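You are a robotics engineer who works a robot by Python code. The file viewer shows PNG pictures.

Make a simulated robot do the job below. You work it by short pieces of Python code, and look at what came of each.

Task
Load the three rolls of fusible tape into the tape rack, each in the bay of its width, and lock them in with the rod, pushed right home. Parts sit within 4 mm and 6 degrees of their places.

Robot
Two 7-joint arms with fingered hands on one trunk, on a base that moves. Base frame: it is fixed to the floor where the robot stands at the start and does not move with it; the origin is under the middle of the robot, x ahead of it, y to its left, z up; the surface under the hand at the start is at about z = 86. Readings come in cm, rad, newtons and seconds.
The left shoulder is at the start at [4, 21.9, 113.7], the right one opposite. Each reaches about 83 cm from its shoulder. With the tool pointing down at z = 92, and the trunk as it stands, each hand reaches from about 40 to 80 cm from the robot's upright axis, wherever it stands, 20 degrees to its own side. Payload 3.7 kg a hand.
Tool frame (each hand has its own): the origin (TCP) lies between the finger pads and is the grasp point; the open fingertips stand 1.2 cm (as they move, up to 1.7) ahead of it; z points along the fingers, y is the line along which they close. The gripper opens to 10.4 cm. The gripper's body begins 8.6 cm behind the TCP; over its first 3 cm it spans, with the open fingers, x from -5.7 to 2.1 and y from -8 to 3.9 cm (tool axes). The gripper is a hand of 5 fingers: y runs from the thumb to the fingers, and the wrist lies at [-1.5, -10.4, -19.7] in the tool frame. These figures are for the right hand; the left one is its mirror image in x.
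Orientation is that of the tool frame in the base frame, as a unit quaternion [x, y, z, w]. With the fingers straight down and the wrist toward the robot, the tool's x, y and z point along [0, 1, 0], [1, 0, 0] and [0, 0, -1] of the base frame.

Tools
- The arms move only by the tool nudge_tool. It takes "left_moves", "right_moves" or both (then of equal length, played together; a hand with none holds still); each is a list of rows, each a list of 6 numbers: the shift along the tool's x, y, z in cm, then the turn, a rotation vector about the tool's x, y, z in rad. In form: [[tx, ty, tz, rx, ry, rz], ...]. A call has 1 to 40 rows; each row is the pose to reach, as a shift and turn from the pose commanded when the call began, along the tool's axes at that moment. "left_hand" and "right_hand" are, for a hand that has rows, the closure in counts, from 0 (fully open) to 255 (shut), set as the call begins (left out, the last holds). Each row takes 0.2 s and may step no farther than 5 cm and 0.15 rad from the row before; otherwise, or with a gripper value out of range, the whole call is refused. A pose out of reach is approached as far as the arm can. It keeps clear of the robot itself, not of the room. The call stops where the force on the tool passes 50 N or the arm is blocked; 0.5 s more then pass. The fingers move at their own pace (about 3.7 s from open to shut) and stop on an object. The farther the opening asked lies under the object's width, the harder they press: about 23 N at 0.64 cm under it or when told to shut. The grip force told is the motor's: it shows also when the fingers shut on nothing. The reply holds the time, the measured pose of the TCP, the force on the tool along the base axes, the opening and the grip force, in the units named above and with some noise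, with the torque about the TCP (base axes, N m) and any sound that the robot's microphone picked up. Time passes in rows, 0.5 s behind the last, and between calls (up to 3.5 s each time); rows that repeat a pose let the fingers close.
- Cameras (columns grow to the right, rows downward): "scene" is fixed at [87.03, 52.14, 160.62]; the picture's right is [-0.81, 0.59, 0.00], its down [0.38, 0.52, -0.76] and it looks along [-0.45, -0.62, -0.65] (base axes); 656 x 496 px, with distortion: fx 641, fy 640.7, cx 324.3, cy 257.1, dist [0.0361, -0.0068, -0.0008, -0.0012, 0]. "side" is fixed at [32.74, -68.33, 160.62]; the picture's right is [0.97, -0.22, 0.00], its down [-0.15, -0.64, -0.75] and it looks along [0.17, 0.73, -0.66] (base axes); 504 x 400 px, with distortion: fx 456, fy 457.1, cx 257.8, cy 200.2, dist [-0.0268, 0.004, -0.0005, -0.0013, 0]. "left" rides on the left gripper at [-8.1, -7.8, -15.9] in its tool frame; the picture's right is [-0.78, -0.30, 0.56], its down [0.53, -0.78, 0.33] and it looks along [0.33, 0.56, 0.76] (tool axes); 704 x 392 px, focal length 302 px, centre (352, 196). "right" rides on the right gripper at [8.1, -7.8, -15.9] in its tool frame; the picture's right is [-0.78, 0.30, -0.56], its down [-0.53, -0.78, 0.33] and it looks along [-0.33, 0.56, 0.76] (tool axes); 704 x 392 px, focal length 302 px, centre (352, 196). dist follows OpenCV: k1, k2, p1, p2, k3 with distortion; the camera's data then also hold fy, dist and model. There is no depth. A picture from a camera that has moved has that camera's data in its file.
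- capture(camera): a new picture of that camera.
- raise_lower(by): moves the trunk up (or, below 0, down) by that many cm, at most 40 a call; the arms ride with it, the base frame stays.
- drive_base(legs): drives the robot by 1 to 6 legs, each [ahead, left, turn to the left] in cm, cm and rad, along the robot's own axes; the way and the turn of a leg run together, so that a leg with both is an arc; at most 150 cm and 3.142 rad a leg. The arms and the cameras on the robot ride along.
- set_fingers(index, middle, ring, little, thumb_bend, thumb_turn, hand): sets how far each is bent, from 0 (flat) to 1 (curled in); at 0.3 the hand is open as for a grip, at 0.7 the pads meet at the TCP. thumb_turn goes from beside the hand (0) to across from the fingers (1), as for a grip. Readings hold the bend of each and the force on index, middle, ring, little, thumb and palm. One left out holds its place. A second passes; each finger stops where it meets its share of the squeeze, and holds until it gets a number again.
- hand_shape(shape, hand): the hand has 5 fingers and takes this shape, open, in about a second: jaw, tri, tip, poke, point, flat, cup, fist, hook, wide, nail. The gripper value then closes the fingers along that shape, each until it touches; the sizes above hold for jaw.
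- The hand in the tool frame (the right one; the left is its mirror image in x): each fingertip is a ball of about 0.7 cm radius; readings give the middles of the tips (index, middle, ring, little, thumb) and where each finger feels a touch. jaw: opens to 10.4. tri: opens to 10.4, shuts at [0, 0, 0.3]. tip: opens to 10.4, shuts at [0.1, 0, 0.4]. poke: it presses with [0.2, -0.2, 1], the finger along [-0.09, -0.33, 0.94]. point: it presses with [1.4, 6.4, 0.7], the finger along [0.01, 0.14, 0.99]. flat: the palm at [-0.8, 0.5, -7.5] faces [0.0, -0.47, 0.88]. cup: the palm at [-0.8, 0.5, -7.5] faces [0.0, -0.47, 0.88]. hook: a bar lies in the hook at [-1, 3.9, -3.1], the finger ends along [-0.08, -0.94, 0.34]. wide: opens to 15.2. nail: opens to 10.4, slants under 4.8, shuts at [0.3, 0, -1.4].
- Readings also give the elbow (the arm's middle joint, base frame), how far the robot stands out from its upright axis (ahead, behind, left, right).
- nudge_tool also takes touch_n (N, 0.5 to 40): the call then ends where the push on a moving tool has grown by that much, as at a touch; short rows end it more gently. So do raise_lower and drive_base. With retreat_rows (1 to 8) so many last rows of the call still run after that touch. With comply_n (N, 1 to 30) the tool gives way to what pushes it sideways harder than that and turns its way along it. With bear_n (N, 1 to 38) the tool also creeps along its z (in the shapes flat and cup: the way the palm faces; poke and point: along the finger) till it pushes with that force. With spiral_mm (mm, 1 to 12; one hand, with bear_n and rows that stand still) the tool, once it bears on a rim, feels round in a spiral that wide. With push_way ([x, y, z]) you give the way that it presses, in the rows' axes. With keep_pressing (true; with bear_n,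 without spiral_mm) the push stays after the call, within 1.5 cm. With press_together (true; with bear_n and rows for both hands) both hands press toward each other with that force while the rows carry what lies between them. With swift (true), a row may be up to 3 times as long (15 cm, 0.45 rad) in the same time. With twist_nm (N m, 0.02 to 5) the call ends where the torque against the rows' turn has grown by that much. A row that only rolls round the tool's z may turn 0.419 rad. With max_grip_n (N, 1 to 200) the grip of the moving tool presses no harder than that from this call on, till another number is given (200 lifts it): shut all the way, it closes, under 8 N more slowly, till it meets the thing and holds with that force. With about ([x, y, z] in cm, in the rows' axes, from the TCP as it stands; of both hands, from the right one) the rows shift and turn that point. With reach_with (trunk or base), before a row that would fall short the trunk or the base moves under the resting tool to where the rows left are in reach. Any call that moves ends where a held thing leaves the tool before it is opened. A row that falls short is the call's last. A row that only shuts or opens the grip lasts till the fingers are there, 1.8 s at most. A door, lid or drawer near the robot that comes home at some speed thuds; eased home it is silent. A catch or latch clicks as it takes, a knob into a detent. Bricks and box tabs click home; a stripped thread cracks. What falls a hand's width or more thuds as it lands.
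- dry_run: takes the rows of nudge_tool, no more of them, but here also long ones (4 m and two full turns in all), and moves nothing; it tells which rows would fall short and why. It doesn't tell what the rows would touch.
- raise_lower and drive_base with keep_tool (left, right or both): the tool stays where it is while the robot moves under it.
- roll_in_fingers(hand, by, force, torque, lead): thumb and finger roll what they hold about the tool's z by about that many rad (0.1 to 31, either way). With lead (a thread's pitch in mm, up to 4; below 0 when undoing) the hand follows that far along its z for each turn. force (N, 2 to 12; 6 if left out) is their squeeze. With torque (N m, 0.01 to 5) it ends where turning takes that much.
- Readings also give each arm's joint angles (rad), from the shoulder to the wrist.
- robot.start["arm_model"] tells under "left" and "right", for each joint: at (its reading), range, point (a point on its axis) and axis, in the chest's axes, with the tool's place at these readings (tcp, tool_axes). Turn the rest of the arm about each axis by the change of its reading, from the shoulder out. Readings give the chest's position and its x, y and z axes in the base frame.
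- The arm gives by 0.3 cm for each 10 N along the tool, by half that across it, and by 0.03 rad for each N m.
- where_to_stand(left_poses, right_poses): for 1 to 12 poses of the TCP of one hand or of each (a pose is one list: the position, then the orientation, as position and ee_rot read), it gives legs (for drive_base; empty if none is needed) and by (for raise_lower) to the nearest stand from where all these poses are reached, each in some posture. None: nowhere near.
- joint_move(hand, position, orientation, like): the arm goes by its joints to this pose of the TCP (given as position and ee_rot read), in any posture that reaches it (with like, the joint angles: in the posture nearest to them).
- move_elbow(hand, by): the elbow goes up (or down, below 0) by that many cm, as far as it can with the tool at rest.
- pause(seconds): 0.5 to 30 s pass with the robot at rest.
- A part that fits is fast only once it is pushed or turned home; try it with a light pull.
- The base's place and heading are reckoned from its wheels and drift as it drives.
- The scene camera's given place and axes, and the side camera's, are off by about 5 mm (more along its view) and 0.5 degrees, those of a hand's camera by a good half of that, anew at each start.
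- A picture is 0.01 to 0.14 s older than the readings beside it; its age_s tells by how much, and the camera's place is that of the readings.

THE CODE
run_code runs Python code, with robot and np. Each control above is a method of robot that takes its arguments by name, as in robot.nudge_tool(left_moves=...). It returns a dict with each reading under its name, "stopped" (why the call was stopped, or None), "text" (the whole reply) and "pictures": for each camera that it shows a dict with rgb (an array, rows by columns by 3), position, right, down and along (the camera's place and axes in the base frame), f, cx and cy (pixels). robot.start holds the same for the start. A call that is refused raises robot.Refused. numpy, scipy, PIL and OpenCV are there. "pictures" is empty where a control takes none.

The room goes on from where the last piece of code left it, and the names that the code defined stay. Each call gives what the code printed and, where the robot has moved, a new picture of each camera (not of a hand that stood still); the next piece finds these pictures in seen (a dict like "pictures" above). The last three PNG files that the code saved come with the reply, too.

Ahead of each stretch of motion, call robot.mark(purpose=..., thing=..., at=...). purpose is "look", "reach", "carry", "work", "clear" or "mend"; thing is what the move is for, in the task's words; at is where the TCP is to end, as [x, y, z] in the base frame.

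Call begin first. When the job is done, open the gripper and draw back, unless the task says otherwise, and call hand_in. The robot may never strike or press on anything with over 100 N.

Request:
begin()

```text
The code runs in /workdir/runs/start0.
t: 0.0
left_position: [48.05, 19.34, 120.12]
left_ee_rot: [0.707, 0.707, -0.001, 0.0]
left_wrist_force: [0.6, -0.9, 0.2]
left_moment: [0.0, 0.01, 0.0]
left_gripper_width: 10.36
left_finger_force: 0.1
left_shape: jaw
left_bend: [0.3, 0.3, 0.3, 0.3, 0.3, 0.97]
left_finger forces: [0.1, 0.1, 0.1, 0.0, 0.1, 0.0]
left_fingertips: [[-0.54, 5.84, 0.23], [1.09, 5.93, 0.42], [2.82, 5.99, 0.04], [4.32, 5.71, -1.9], [0.0, -5.95, 0.23]]
left_joint angles: [1.759, 0.672, -0.894, 1.738, 1.258, -1.983, 0.878]
left_elbow: [28.96, 40.18, 119.9]
right_position: [41.0, -21.32, 121.18]
right_ee_rot: [0.707, 0.708, 0.001, 0.0]
right_wrist_force: [-0.7, -0.7, 0.3]
right_moment: [-0.02, 0.01, 0.0]
right_gripper_width: 10.37
right_finger_force: 0.1
right_shape: jaw
right_bend: [0.3, 0.3, 0.3, 0.3, 0.3, 0.97]
right_finger forces: [0.0, 0.1, 0.0, 0.1, 0.1, 0.0]
right_fingertips: [[0.56, 5.82, 0.33], [-1.09, 5.88, 0.4], [-2.78, 5.87, 0.0], [-4.29, 5.67, -1.86], [0.04, -5.93, 0.25]]
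right_joint angles: [1.881, 0.831, -0.929, 1.934, -1.655, 2.012, -2.129]
right_elbow: [25.35, -44.27, 121.93]
trunk travel left (down, up): [-37.4, 9.8]
robot x, y, heading: [-0.2, 0.2, -0.006]
stands out: [55.6, 36.0, 48.3, 52.0]
chest position: [0.1, -0.03, 113.67]
chest axes: [[1.0, 0.0, -0.002], [0.0, 1.0, 0.0002], [0.002, -0.0002, 1.0]]
at 0 s; pictures: scene, right, left, side
```

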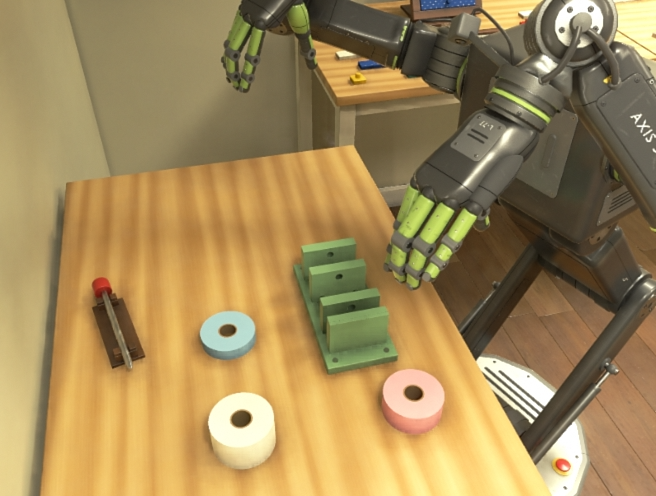

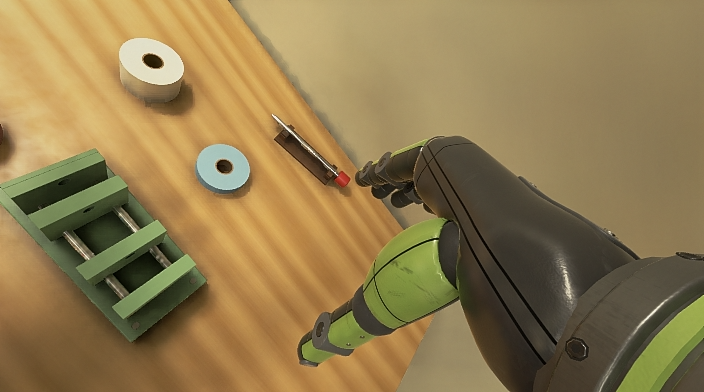

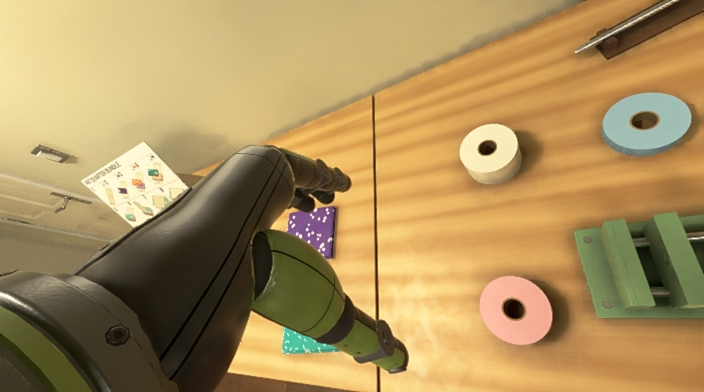

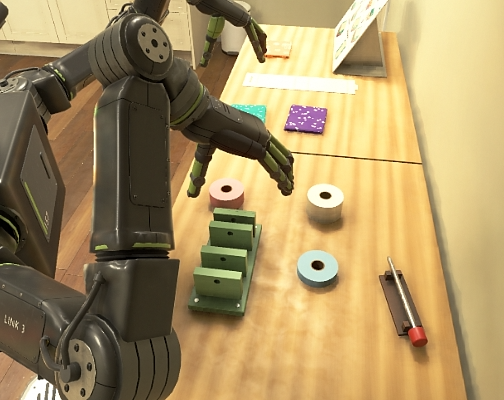

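```python
import numpy as np, cv2, json
from PIL import Image
S=robot.start
print(S.keys())
for k,p in S['pictures'].items():
    print(k,{a:(b if a!='rgb' else b.shape) for a,b in p.items()})
print(S['arm_model'])
def crop(p,box,name,s=5):
    im=Image.fromarray(p['rgb']).crop(box)
    im=im.resize((im.width*s,im.height*s),Image.BICUBIC); im.save(name)
P0=S['pictures']
crop(P0['scene'],(270,220,470,450),'a.png',5)
crop(P0['right'],(0,130,230,360),'b.png',5)
crop(P0['side'],(170,165,360,330),'c.png',6)
```

```text
dict_keys(['stopped', 'text', 't', 'left_position', 'left_ee_rot', 'left_wrist_force', 'left_moment', 'left_gripper_width', 'left_finger_force', 'left_shape', 'left_bend', 'left_finger forces', 'left_fingertips', 'left_joint angles', 'left_elbow', 'right_position', 'right_ee_rot', 'right_wrist_force', 'right_moment', 'right_gripper_width', 'right_finger_force', 'right_shape', 'right_bend', 'right_finger forces', 'right_fingertips', 'right_joint angles', 'right_elbow', 'trunk travel left (down, up)', 'robot x, y, heading', 'stands out', 'chest position', 'chest axes', 'pictures', 'arm_model'])
scene {'position': array([ 87.03,  52.14, 160.62]), 'right': array([-0.807 ,  0.5905,  0.    ]), 'down': array([ 0.3818,  0.5218, -0.7628]), 'along': array([-0.4505, -0.6156, -0.6466]), 'f': 641.0, 'cx': 324.3, 'cy': 257.1, 'fy': 640.7, 'dist': array([ 0.0361, -0.0068, -0.0008, -0.0012,  0.    ]), 'model': 'radial', 'age_s': 0.109, 'rgb': (496, 656, 3)}
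right {'position': array([ 33.07, -13.26, 137.07]), 'right': array([ 0.296 , -0.7759,  0.5571]), 'down': array([-0.7778, -0.5343, -0.331 ]), 'along': array([ 0.5544, -0.3353, -0.7617]), 'f': 301.7, 'cx': 352.0, 'cy': 196.0, 'age_s': 0.039, 'rgb': (392, 704, 3)}
left {'position': array([ 40.19,  11.13, 136.05]), 'right': array([-0.2974, -0.7759, -0.5564]), 'down': array([-0.7776,  0.535 , -0.3303]), 'along': array([ 0.554 ,  0.3344, -0.7624]), 'f': 301.7, 'cx': 352.0, 'cy': 196.0, 'age_s': 0.04, 'rgb': (392, 704, 3)}
side {'position': array([ 32.74, -68.33, 160.62]), 'right': array([ 0.9747, -0.2237,  0.    ]), 'down': array([-0.1472, -0.6413, -0.753 ]), 'along': array([ 0.1684,  0.7339, -0.658 ]), 'f': 456.0, 'cx': 257.8, 'cy': 200.2, 'fy': 457.1, 'dist': array([-0.0268,  0.004 , -0.0005, -0.0013,  0.    ]), 'model': 'radial', 'age_s': 0.078, 'rgb': (400, 504, 3)}
{'left': {'at': [1.75964, 0.6723, -0.89378, 1.73782, 1.25786, -1.98234, 0.87755], 'range': [[-1.15192, 2.96706], [-0.40143, 2.56563], [-2.56563, 2.56563], [0.03491, 2.51327], [-2.86234, 2.86234], [-2.00713, 2.00713], [-3.00197, 3.00197]], 'point': [[3.78, 15.08, 0.06], [3.78, 21.93, 0.06], [11.09, 27.86, 1.47], [28.86, 40.47, 6.18], [32.61, 34.89, 13.01], [37.09, 20.86, 26.41], [40.4, 20.85, 22.02]], 'axis': [[0.0, -1.0, 0.0002], [-0.1896, 0.0002, 0.9819], [-0.7682, -0.6228, -0.1482], [0.5308, -0.4903, -0.6912], [-0.225, 0.7048, -0.6728], [-0.6139, -0.6387, -0.4638], [-0.6034, 0.0009, 0.7974]], 'slides': [False, False, False, False, False, False, False], 'tcp': [47.57, 19.34, 6.7], 'tool_axes': [[0.0009, 1.0, -0.0005], [1.0, -0.0009, 0.002], [0.002, -0.0005, -1.0]]}, 'right': {'at': [1.88199, 0.83043, -0.92782, 1.93435, -1.65475, 2.01149, -2.12913], 'range': [[-1.15192, 2.96706], [-0.40143, 2.56563], [-2.56563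, 2.56563], [0.03491, 2.51327], [-2.86234, 2.86234], [-2.00713, 2.00713], [-3.00197, 3.00197]], 'point': [[3.78, -15.04, 0.07], [3.78, -21.89, 0.07], [9.89, -28.92, 2.05], [24.89, -44.23, 8.17], [27.52, -38.04, 14.99], [30.0, -22.76, 27.52], [33.32, -22.77, 23.14]], 'axis': [[0.0, -1.0, 0.0002], [0.3081, -0.0002, -0.9513], [0.6417, -0.7382, 0.208], [-0.6677, -0.4043, 0.6251], [0.1244, 0.7672, 0.6292], [-0.6753, 0.5301, -0.5128], [0.6044, -0.0007, -0.7967]], 'slides': [False, False, False, False, False, False, False], 'tcp': [40.51, -21.28, 7.83], 'tool_axes': [[0.0006, 1.0, -0.0004], [1.0, -0.0006, 0.0032], [0.0032, -0.0004, -1.0]]}}
at 0 s; pictures: a.png, b.png, c.png
```

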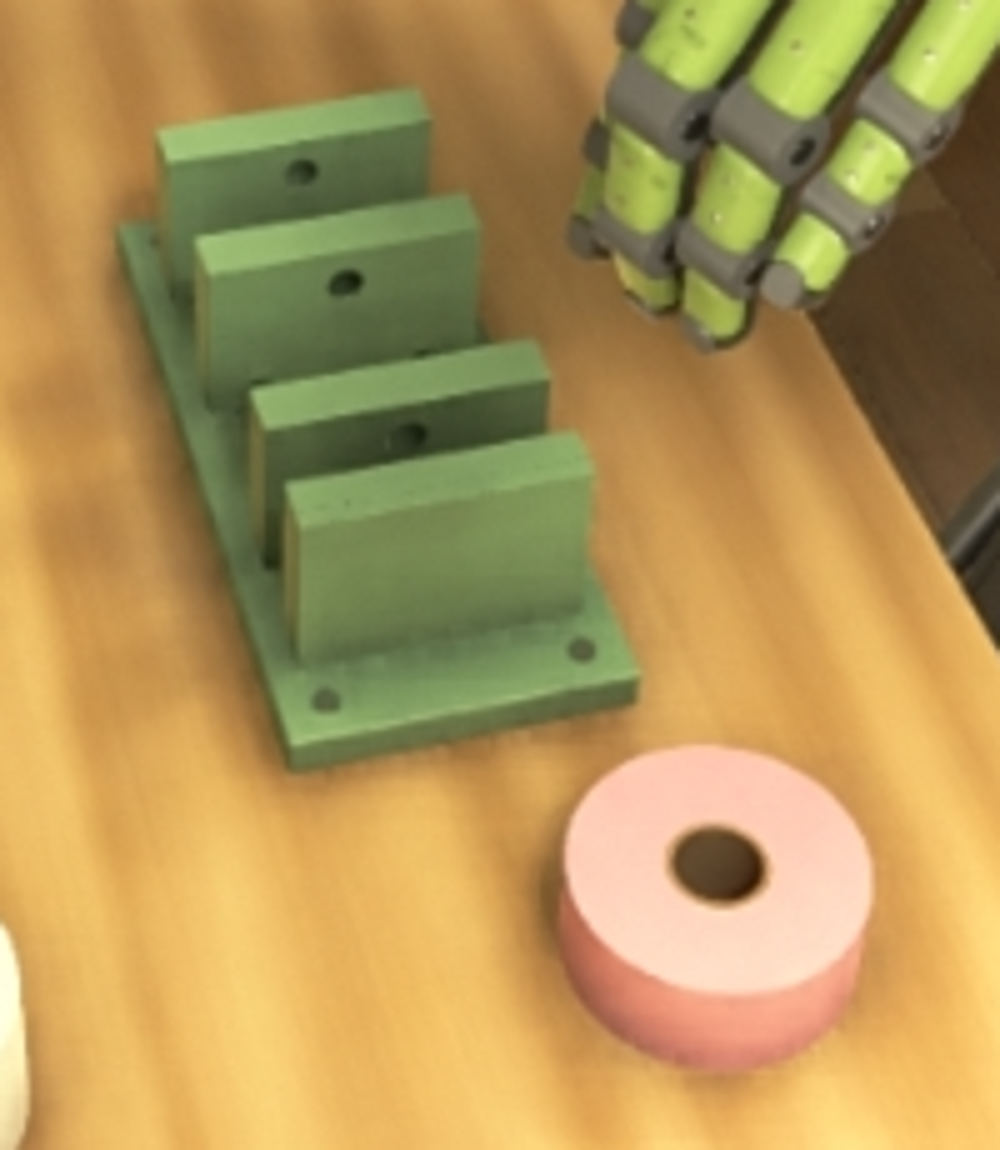

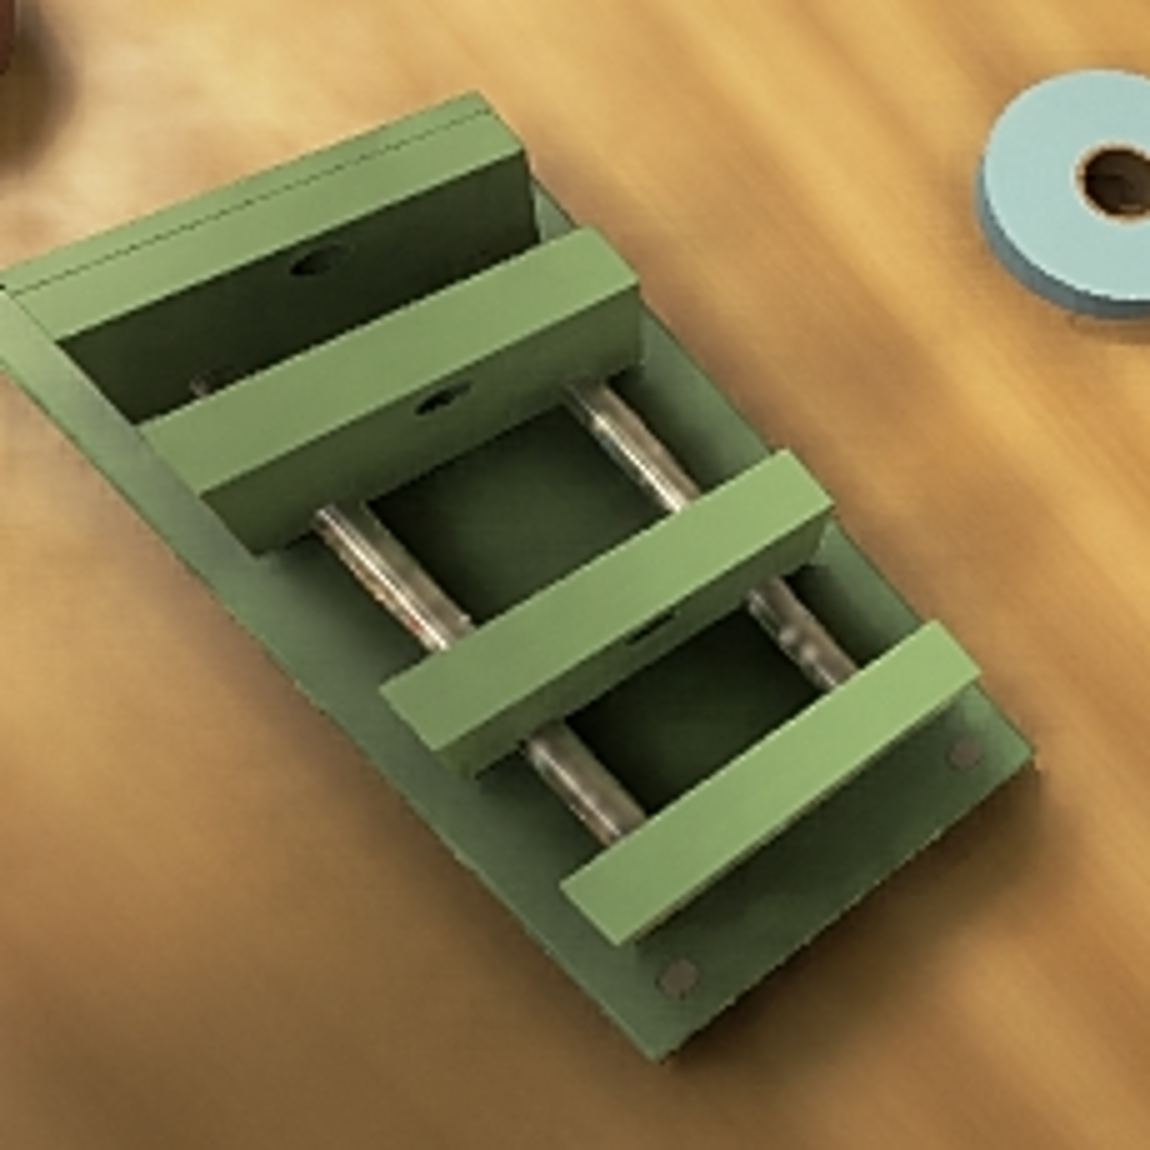

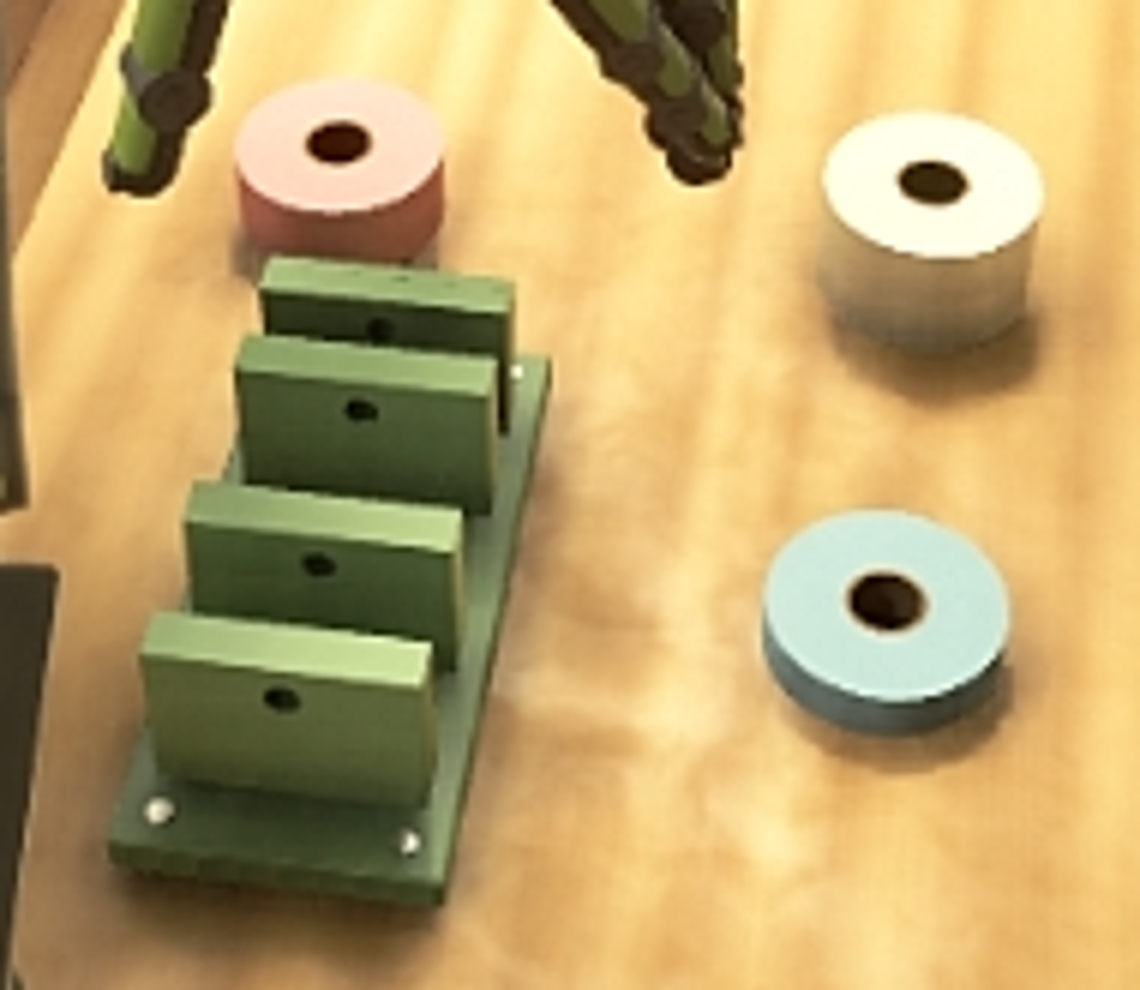

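```python
crop(P0['scene'],(70,260,170,380),'a.png',9)
crop(P0['right'],(260,100,370,200),'b.png',10)
crop(P0['side'],(360,245,450,355),'c.png',10)
```

```text
at 0 s; pictures: a.png, b.png, c.png
```

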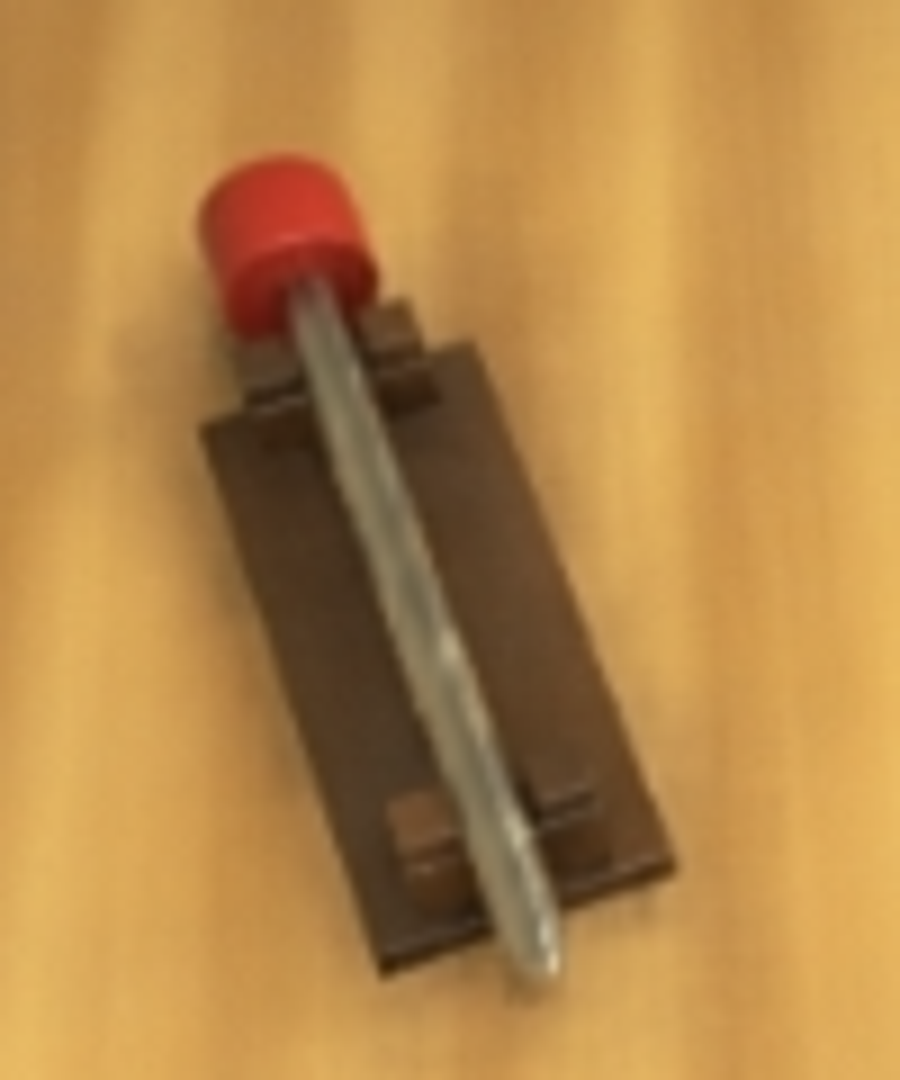

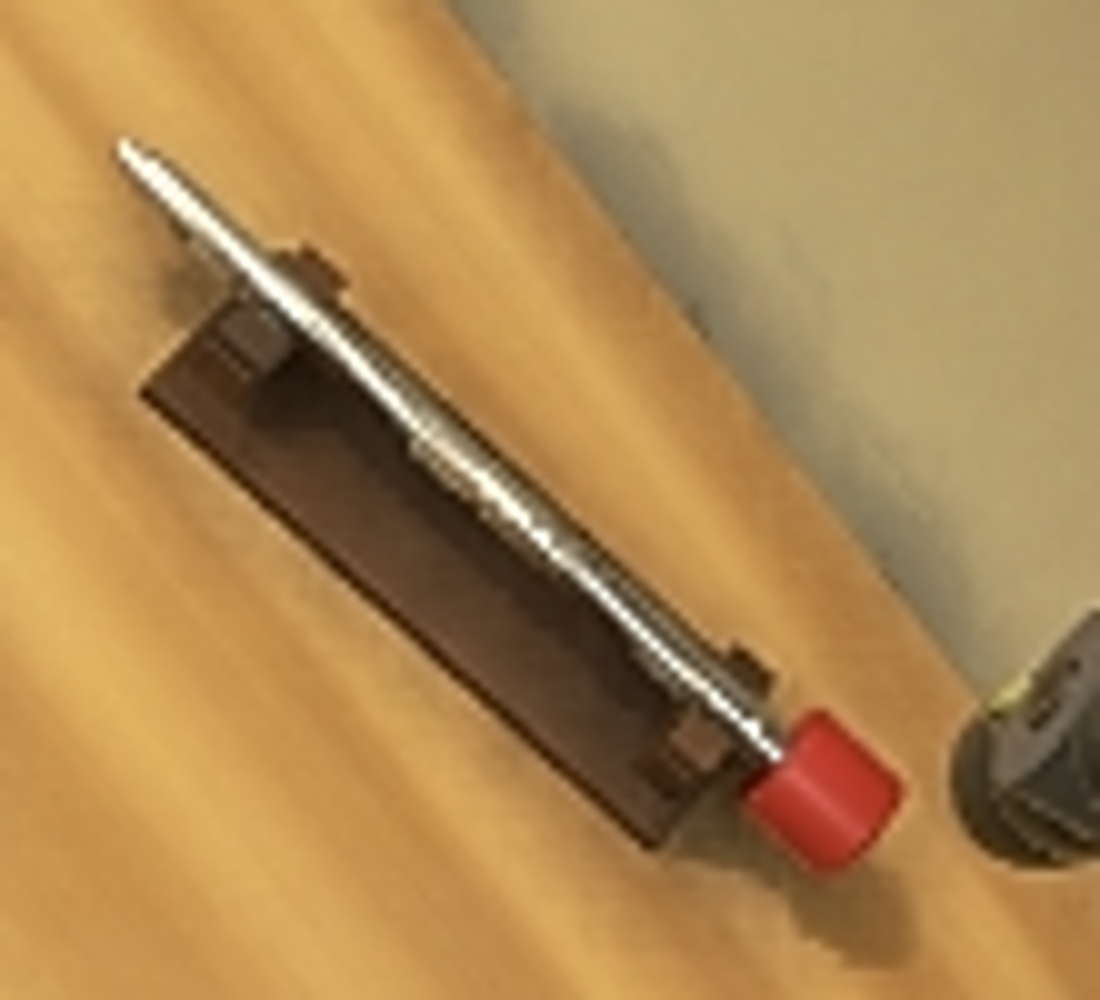

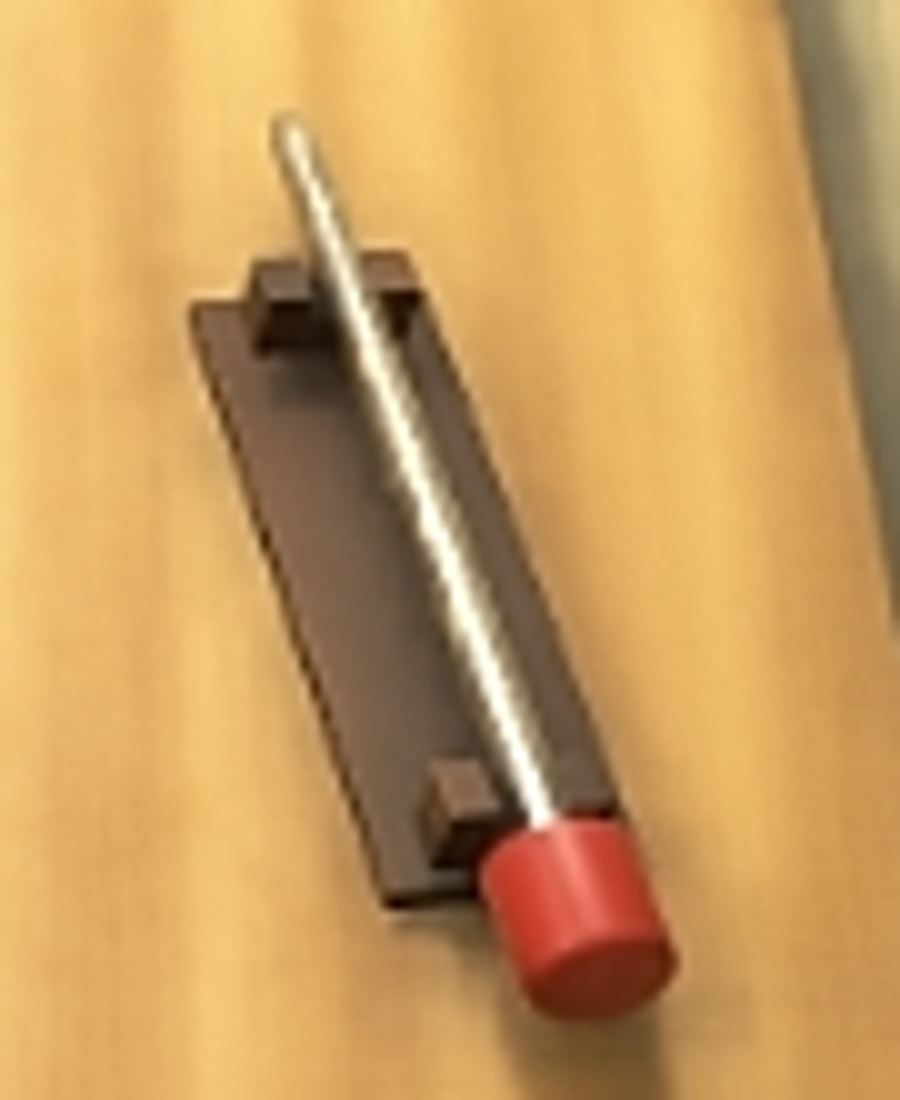

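```python
crop(P0['left'],(560,195,704,335),'a.png',8)
crop(P0['left'],(560,0,704,170),'b.png',7)
crop(P0['scene'],(185,295,295,480),'c.png',6)
```

```text
at 0 s; pictures: a.png, b.png, c.png
```

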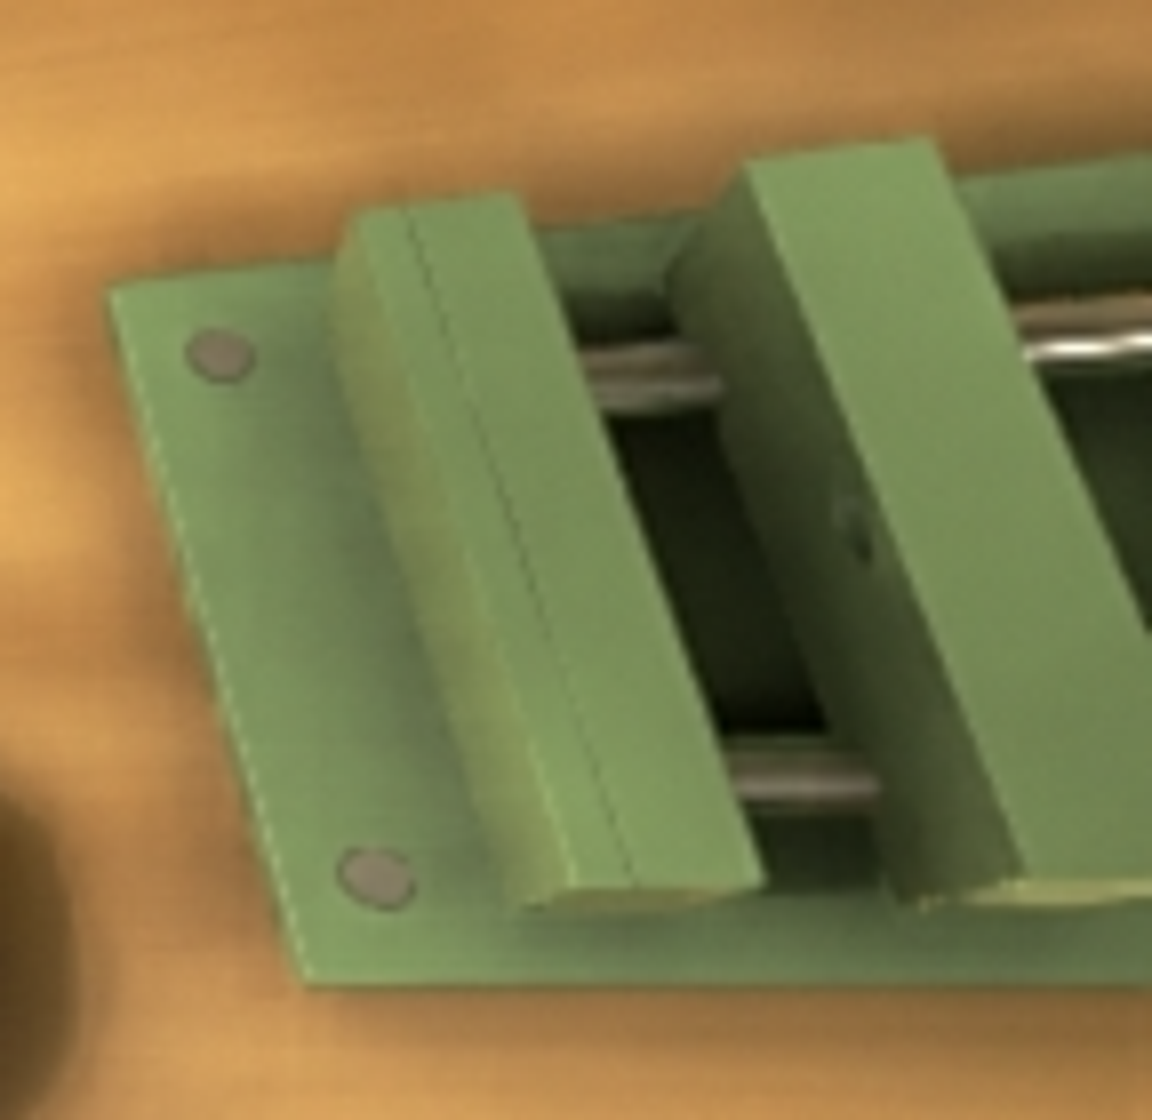

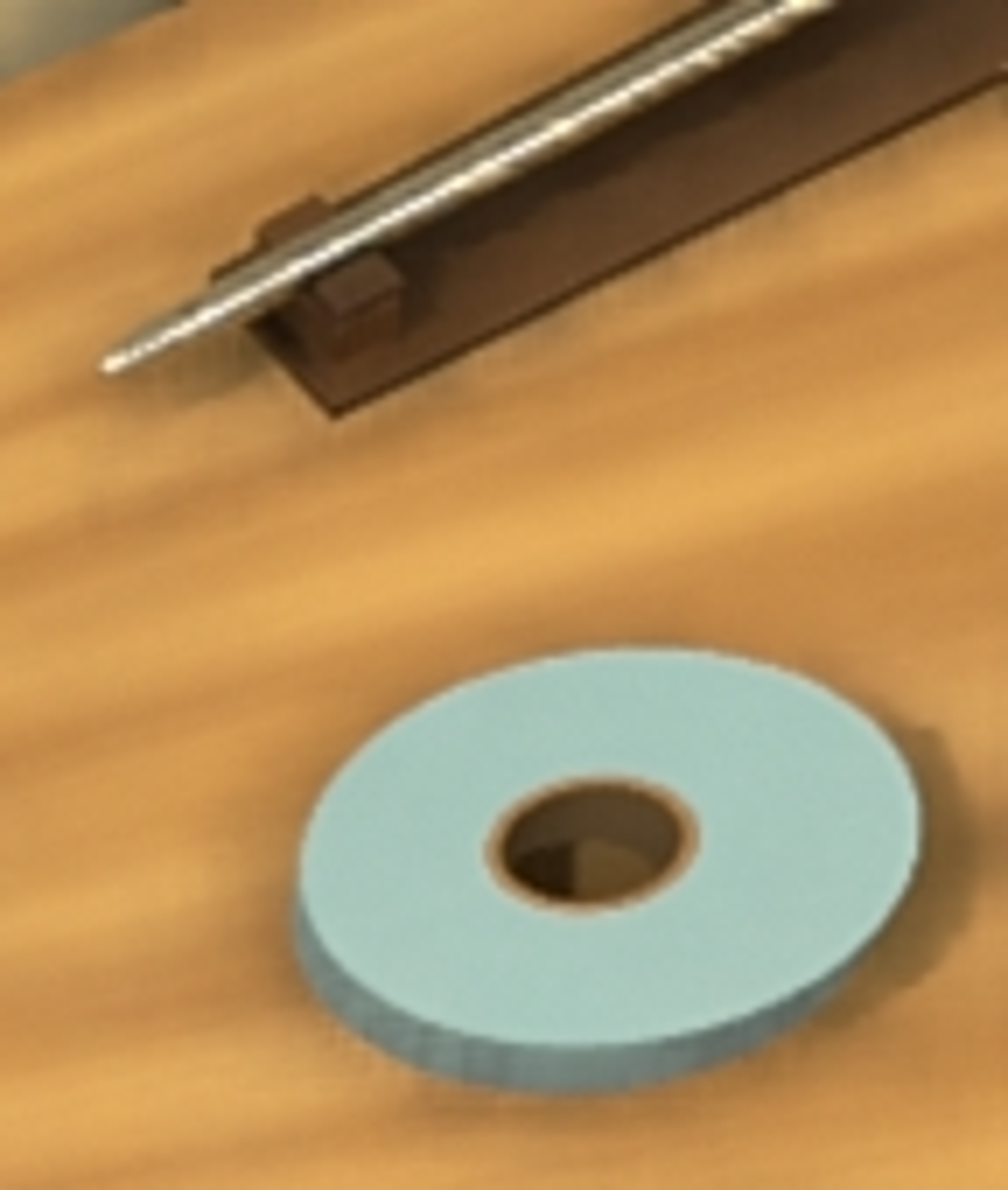

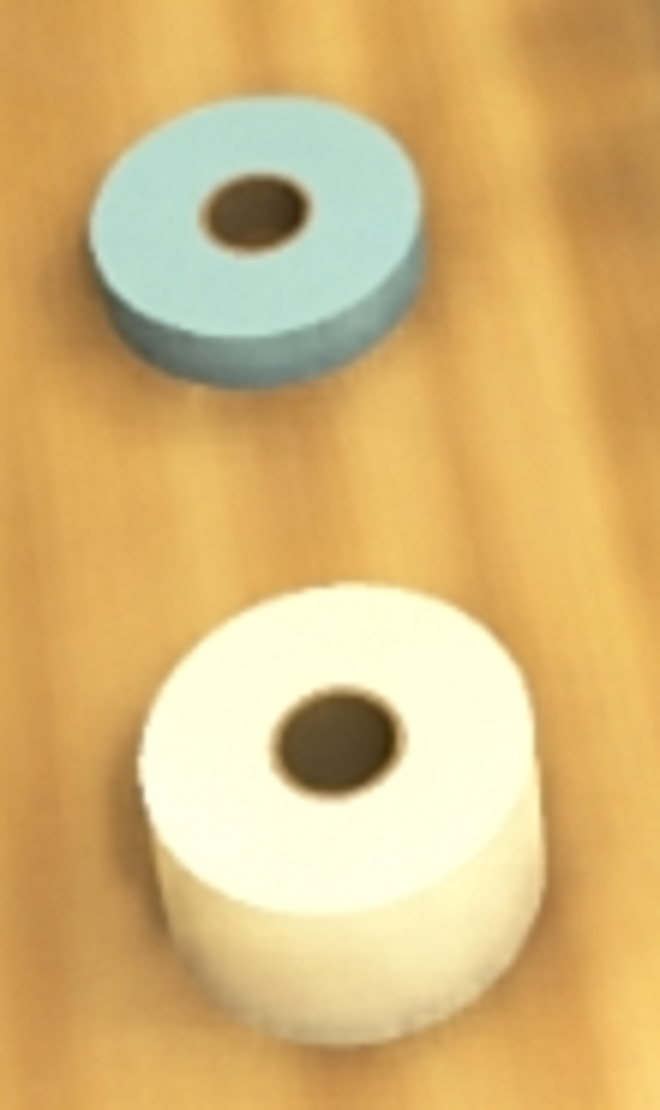

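```python
from scipy.spatial.transform import Rotation as Rot
from scipy.optimize import least_squares
np.set_printoptions(precision=2,suppress=True,linewidth=160)
def camR(p):
    M=np.array([p['right'],p['down'],p['along']],float).T
    u,_,vt=np.linalg.svd(M); return u@vt
def proj(p,X,d=np.zeros(6)):
    R0=camR(p); R=R0@Rot.from_rotvec(d[3:]).as_matrix(); c=np.array(p['position'])+R0@d[:3]
    Y=(np.atleast_2d(X)-c)@R
    x=Y[:,0]/Y[:,2]; y=Y[:,1]/Y[:,2]
    if 'dist' in p:
        k1,k2,p1,p2,k3=p['dist']; r2=x*x+y*y; g=1+k1*r2+k2*r2*r2+k3*r2**3
        x,y=x*g+2*p1*x*y+p2*(r2+2*x*x), y*g+p1*(r2+2*y*y)+2*p2*x*y
    return np.stack([p['f']*x+p['cx'],p.get('fy',p['f'])*y+p['cy']],1)
def ray(p,uv,d=np.zeros(6)):
    R0=camR(p); R=R0@Rot.from_rotvec(d[3:]).as_matrix(); c=np.array(p['position'])+R0@d[:3]
    K=np.array([[p['f'],0,p['cx']],[0,p.get('fy',p['f']),p['cy']],[0,0,1.]])
    q=cv2.undistortPoints(np.array([[uv]],float),K,np.array(p.get('dist',np.zeros(5)),float))[0,0]
    v=R@np.array([q[0],q[1],1]); return c,v/np.linalg.norm(v)
obs=[]
def add(cam,o,s,dd):
    for k,(X,Y) in dd.items(): obs.append((cam,k,np.array([o[0]+X/s,o[1]+Y/s])))
add('scene',(270,220),5,{'t0+':(157,131),'t0-':(415,88),'t1+':(168,164),'t1-':(431,118),'t2+':(195,238),'t2-':(466,195),'t3+':(207,276),'t3-':(480,227),'t4+':(249,388),'t4-':(536,340),'t5+':(263,429),'t5-':(551,377),'t6+':(285,484),'t6-':(577,431),'t7+':(298,526),'t7-':(594,470),'b1+':(290,742),'b1-':(638,674),'b0+':(119,229),'g1+':(291,771),'g1-':(636,702),'h1':(302,172),'h3':(345,283),'h5':(408,436),'s1+':(326,699),'s1-':(581,650),'Ppink':(718,865)})
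add('right',(0,130),5,{'t7+':(478,91),'t6+':(526,150),'t6-':(57,343),'t5+':(590,226),'t4+':(639,281),'t5-':(139,429),'t4-':(200,497),'t3+':(786,447),'t2+':(834,503),'t3-':(379,689),'t2-':(436,753),'t1+':(936,620),'t0+':(982,673),'t1-':(560,885),'t0-':(617,945),'b0+':(1033,752),'b0-':(655,1061),'s0+':(964,752),'s0-':(678,977),'h6':(320,260),'h4':(443,399),'h2':(650,629)})
add('side',(170,165),6,{'t0-':(140,655),'t0+':(428,686),'t1-':(150,612),'t1+':(432,643),'t2-':(184,520),'t2+':(457,549),'t3-':(193,481),'t3+':(461,509),'t4-':(235,367),'t4+':(492,392),'t5-':(243,336),'t5+':(496,359),'t6-':(260,287),'t6+':(510,311),'t7-':(268,257),'t7+':(514,280),'b0-':(108,840),'b0+':(443,882),'b1+':(551,357),'g0+':(441,906),'g0-':(111,862),'h0':(282,698),'h2':(318,565),'h4':(360,409),'h6':(380,328),'s0-':(159,809),'s0+':(408,843),'s1+':(516,372),'Ppink':(339,142),'Pwhite':(933,182),'Pblue':(886,602)})
add('left',(560,195),8,{'t7+':(358,211),'t6+':(516,192),'t7-':(578,888),'t6-':(765,884),'t5+':(747,161),'t4+':(932,136),'t5-':(1027,880),'b1+':(107,290),'b1-':(308,985),'s1+':(220,355),'s1-':(377,878)})
add('scene',(185,295),6,{'Pblue':(256,212),'Pwhite':(338,743)})
add('left',(560,0),7,{'Pblue':(593,843),'Ptip':(100,371),'Pr1':(336,413)})
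add('left',(0,0),1,{'Pwhite':(487,148.3),'Ppink':(513.5,308.5)})
add('right',(0,0),1,{'Pwhite':(152.7,61.2),'Pblue':(224.5,166.5)})
add('scene',(70,260),9,{'Ptip':(545,980),'Pr1':(675,860),'Pr2':(383,965),'Pr3':(472,340),'Pr4':(200,428)})
add('right',(260,100),10,{'Ptip':(118,142),'Pr1':(139,390),'Pr3':(655,846)})
add('side',(360,245),10,{'Ptip':(285,115),'Pr1':(190,303),'Pr3':(385,893)})
free=sorted({k for _,k,_ in obs if k[0]=='P'})
cams=['scene','side','right','left']
def unpack(x):
    m={'o':x[0:2],'yaw':x[2],'a':np.r_[0,x[3:10]],'hw':x[10],'zt':x[11],'ba':x[12:14],'bw':x[14],'zb':x[15],'z0':x[16],'zh':x[17],'sa':x[18:20],'sw':x[20]}
    m['d']={c:x[21+6*i:27+6*i] for i,c in enumerate(cams)}
    m['P']={k:x[45+3*i:48+3*i] for i,k in enumerate(free)}
    return m
def rk(m,a,b,z):
    A=np.array([np.sin(m['yaw']),np.cos(m['yaw'])]); B=np.array([A[1],-A[0]])
    return np.r_[m['o']+a*A+b*B,z]
def pt(m,k):
    if k[0]=='P': return m['P'][k]
    i=int(k[1]); s=1 if k[-1]=='+' else -1
    return {'t':lambda:rk(m,m['a'][i],s*m['hw'],m['zt']),'b':lambda:rk(m,m['ba'][i],s*m['bw'],m['zb']),'g':lambda:rk(m,m['ba'][i],s*m['bw'],m['z0']),'h':lambda:rk(m,m['a'][i],0,m['zh']),'s':lambda:rk(m,m['sa'][i],s*m['sw'],m['zb']+0.05)}[k[0]]()
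def res(x):
    m=unpack(x); r=[]
    for c,k,uv in obs: r+=list((proj(P0[c],pt(m,k),m['d'][c])[0]-uv)/0.4)
    for c in cams:
        f=1 if c in('scene','side') else 0.55
        r+=list(m['d'][c]/(f*np.array([.3,.3,.6,.006,.006,.006])))
    return np.array(r)
x0=np.r_[42,-5,0.3,1.5,5,7,12,14,16,18,4.5,94,-3,21,5.5,87,86,92,-2,20,4,np.zeros(24),np.tile([55,5,88],len(free))]
sol=least_squares(res,x0,loss='soft_l1'); M=unpack(sol.x)
for k,v in M.items(): print(k,v)
r=res(sol.x); print(np.sqrt(np.mean(r[:-24]**2))*.4)
for i,(c,k,uv) in enumerate(obs):
    if np.abs(r[2*i:2*i+2]).max()>2: print(c,k,r[2*i:2*i+2]*.4)
print({c:np.round(M['d'][c],4).tolist() for c in cams})
print(np.diff(M['a']))
C=np.linalg.inv(sol.jac.T@sol.jac); print(np.sqrt(np.diag(C))[:21].round(3).tolist())
```

```text
o [ 37.5  -13.76]
yaw 0.3806130778241667
a [ 0.    1.75  5.59  7.36 12.66 14.43 16.75 18.47]
hw 4.456670007346645
zt 93.76457327171691
ba [-2.61 21.11]
bw 5.387999635942211
zb 87.55280801697965
z0 86.2620555398199
zh 92.40802972784986
sa [-1.36 19.92]
sw 4.008179466293913
d {'scene': array([ 0.25,  0.19, -0.24, -0.  ,  0.  , -0.  ]), 'side': array([-0.05,  0.13,  0.77, -0.01,  0.  ,  0.  ]), 'right': array([-0.01,  0.03, -0.13, -0.  , -0.  , -0.  ]), 'left': array([-0.  , -0.2 , -0.15,  0.  ,  0.  , -0.  ])}
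P {'Pblue': array([ 58.61, -10.97,  88.11]), 'Ppink': array([44.5 , 15.56, 89.63]), 'Pr1': array([ 70.55, -15.22,  86.47]), 'Pr2': array([76.34, -9.97, 92.92]), 'Pr3': array([ 68.29, -28.89,  86.6 ]), 'Pr4': array([ 77.57,  -3.44, 110.2 ]), 'Ptip': array([ 73.69, -12.33,  88.38]), 'Pwhite': array([66.07,  6.27, 91.07])}
0.25115243166329093
side t0+ [-1.    0.22]
side s1+ [-1.06  0.23]
{'scene': [0.2513, 0.1899, -0.2363, -0.0005, 0.0028, -0.0013], 'side': [-0.0545, 0.1265, 0.7676, -0.0054, 0.0019, 0.0045], 'right': [-0.0098, 0.0336, -0.1296, -0.0004, -0.0, -0.0007], 'left': [-0.003, -0.201, -0.1494, 0.0027, 0.0001, -0.0029]}
[1.75 3.85 1.76 5.31 1.77 2.32 1.72]
[0.185, 0.167, 0.002, 0.042, 0.051, 0.06, 0.082, 0.092, 0.103, 0.113, 0.028, 0.318, 0.051, 0.131, 0.039, 0.355, 0.365, 0.329, 0.05, 0.125, 0.033]
at 0 s; pictures: none, as the robot has not moved
```

```python
from scipy.ndimage import map_coordinates, gaussian_filter
def avgcap(cam,n=4):
    ps=[robot.capture(camera=cam)['pictures'][cam] for _ in range(n)]
    p=dict(ps[-1]); p['rgb']=np.mean([q['rgb'].astype(float) for q in ps],0).round().astype(np.uint8)
    for k in('position','right','down','along'): p[k]=np.mean([q[k] for q in ps],0)
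    return p
def edge_find(p,uv,nrm,w=2.5):
    # uv edge-based pixel coords; returns sub-pixel edge points and strength
    t=np.arange(-w-1,w+1.01,0.25); im=p['rgb'].astype(float)
    pts=uv[:,None,:]+t[None,:,None]*nrm[:,None,:]
    v=np.stack([map_coordinates(im[...,c],[pts[...,1]-.5,pts[...,0]-.5],order=1,mode='nearest') for c in range(3)],-1)
    g=np.linalg.norm(v[:,4:]-v[:,:-4],axis=2); tt=t[2:-2]
    out=[];st=[]
    for i in range(len(uv)):
        j=np.argmax(g[i]); lo=max(j-4,0); hi=j+5
        ww=np.clip(g[i,lo:hi]-0.5*g[i,j],0,None); s=(ww*tt[lo:hi]).sum()/(ww.sum()+1e-9)
        out.append(uv[i]+s*nrm[i]); st.append(g[i,j])
    return np.array(out),np.array(st)
def circ(c,r,ph,e1=np.array([1.,0,0]),e2=np.array([0,1.,0])): return c+r*(np.cos(ph)[:,None]*e1+np.sin(ph)[:,None]*e2)
ROLL={}
for name in('blue','pink','white'):
    x=np.r_[M['P']['P'+name],3.9,M['z0']]
    for it,w in enumerate((3.5,2,1.5)):
        E=[]
        for c in cams:
            p=P0[c]; d=M['d'][c]
            az=np.arctan2(*(p['position']-x[:3])[1::-1])
            for kind,ph in(('t',np.linspace(0,2*np.pi,60,endpoint=False)),('b',az+np.linspace(-.9,.9,16))):
                cc=x[:3] if kind=='t' else np.r_[x[:2],x[4]]
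                if kind=='b' and name=='pink' and c=='left': continue
                uv=proj(p,circ(cc,x[3],ph),d); tg=proj(p,circ(cc,x[3],ph+.01),d)-uv; tg/=np.linalg.norm(tg,axis=1)[:,None]; n=tg[:,::-1]*[1,-1]
                if uv[:,0].min()<3: continue
                e,s=edge_find(p,uv,n,w); E.append((c,kind,ph,e,n,s))
        def rr(x):
            return np.concatenate([((proj(P0[c],circ(x[:3] if k=='t' else np.r_[x[:2],x[4]],x[3],ph),M['d'][c])-e)*n).sum(1)*(s>12) for c,k,ph,e,n,s in E])
        so=least_squares(rr,x,loss='cauchy',f_scale=.4); x=so.x
    ROLL[name]=x; print(name,x,'width',round(x[2]-x[4],2),np.median(np.abs(so.fun)).round(2))
def onz(c,uv,z,p=None):
    o,v=ray(p or P0[c],uv,M['d'][c]); return o+v*(z-o[2])/v[2]
print('table corners',[onz('scene',u,M['z0']) for u in[(67,183),(354,146),(548,494),(41,494)]])
print('side',[onz('side',u,M['z0']) for u in[(465,395),(422,162),(178,215)]])
print('knob',onz('right',(260+82.5,100+79),88.4),onz('scene',(70+290/9,260+250/9),88.4),onz('side',(360+58,245+91.5),88.4))
crop(P0['scene'],(370,60,600,300),'a.png',5)
crop(P0['side'],(150,60,310,210),'b.png',7)
crop(P0['scene'],(205,0,345,105),'c.png',8)
```

```text
blue [ 58.63 -10.96  88.09   4.2   86.09] width 2.0 0.13
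pink [44.46 15.56 89.58  4.2  86.06] width 3.52 0.11
white [66.1   6.24 91.07  4.21 86.17] width 4.9 0.13
table corners [array([ 63.78, -68.08,  86.26]), array([  6.72, -45.23,  86.26]), array([39.45, 35.15, 86.26]), array([90.12, -2.06, 86.26])]
side [array([ 74.07, -41.87,  86.26]), array([98.53, 18.42, 86.26]), array([32.17, 12.71, 86.26])]
knob [ 70.69 -31.23  88.4 ] [ 70.49 -31.11  88.4 ] [ 70.58 -31.06  88.4 ]
at 0 s; pictures: a.png, b.png, c.png
```

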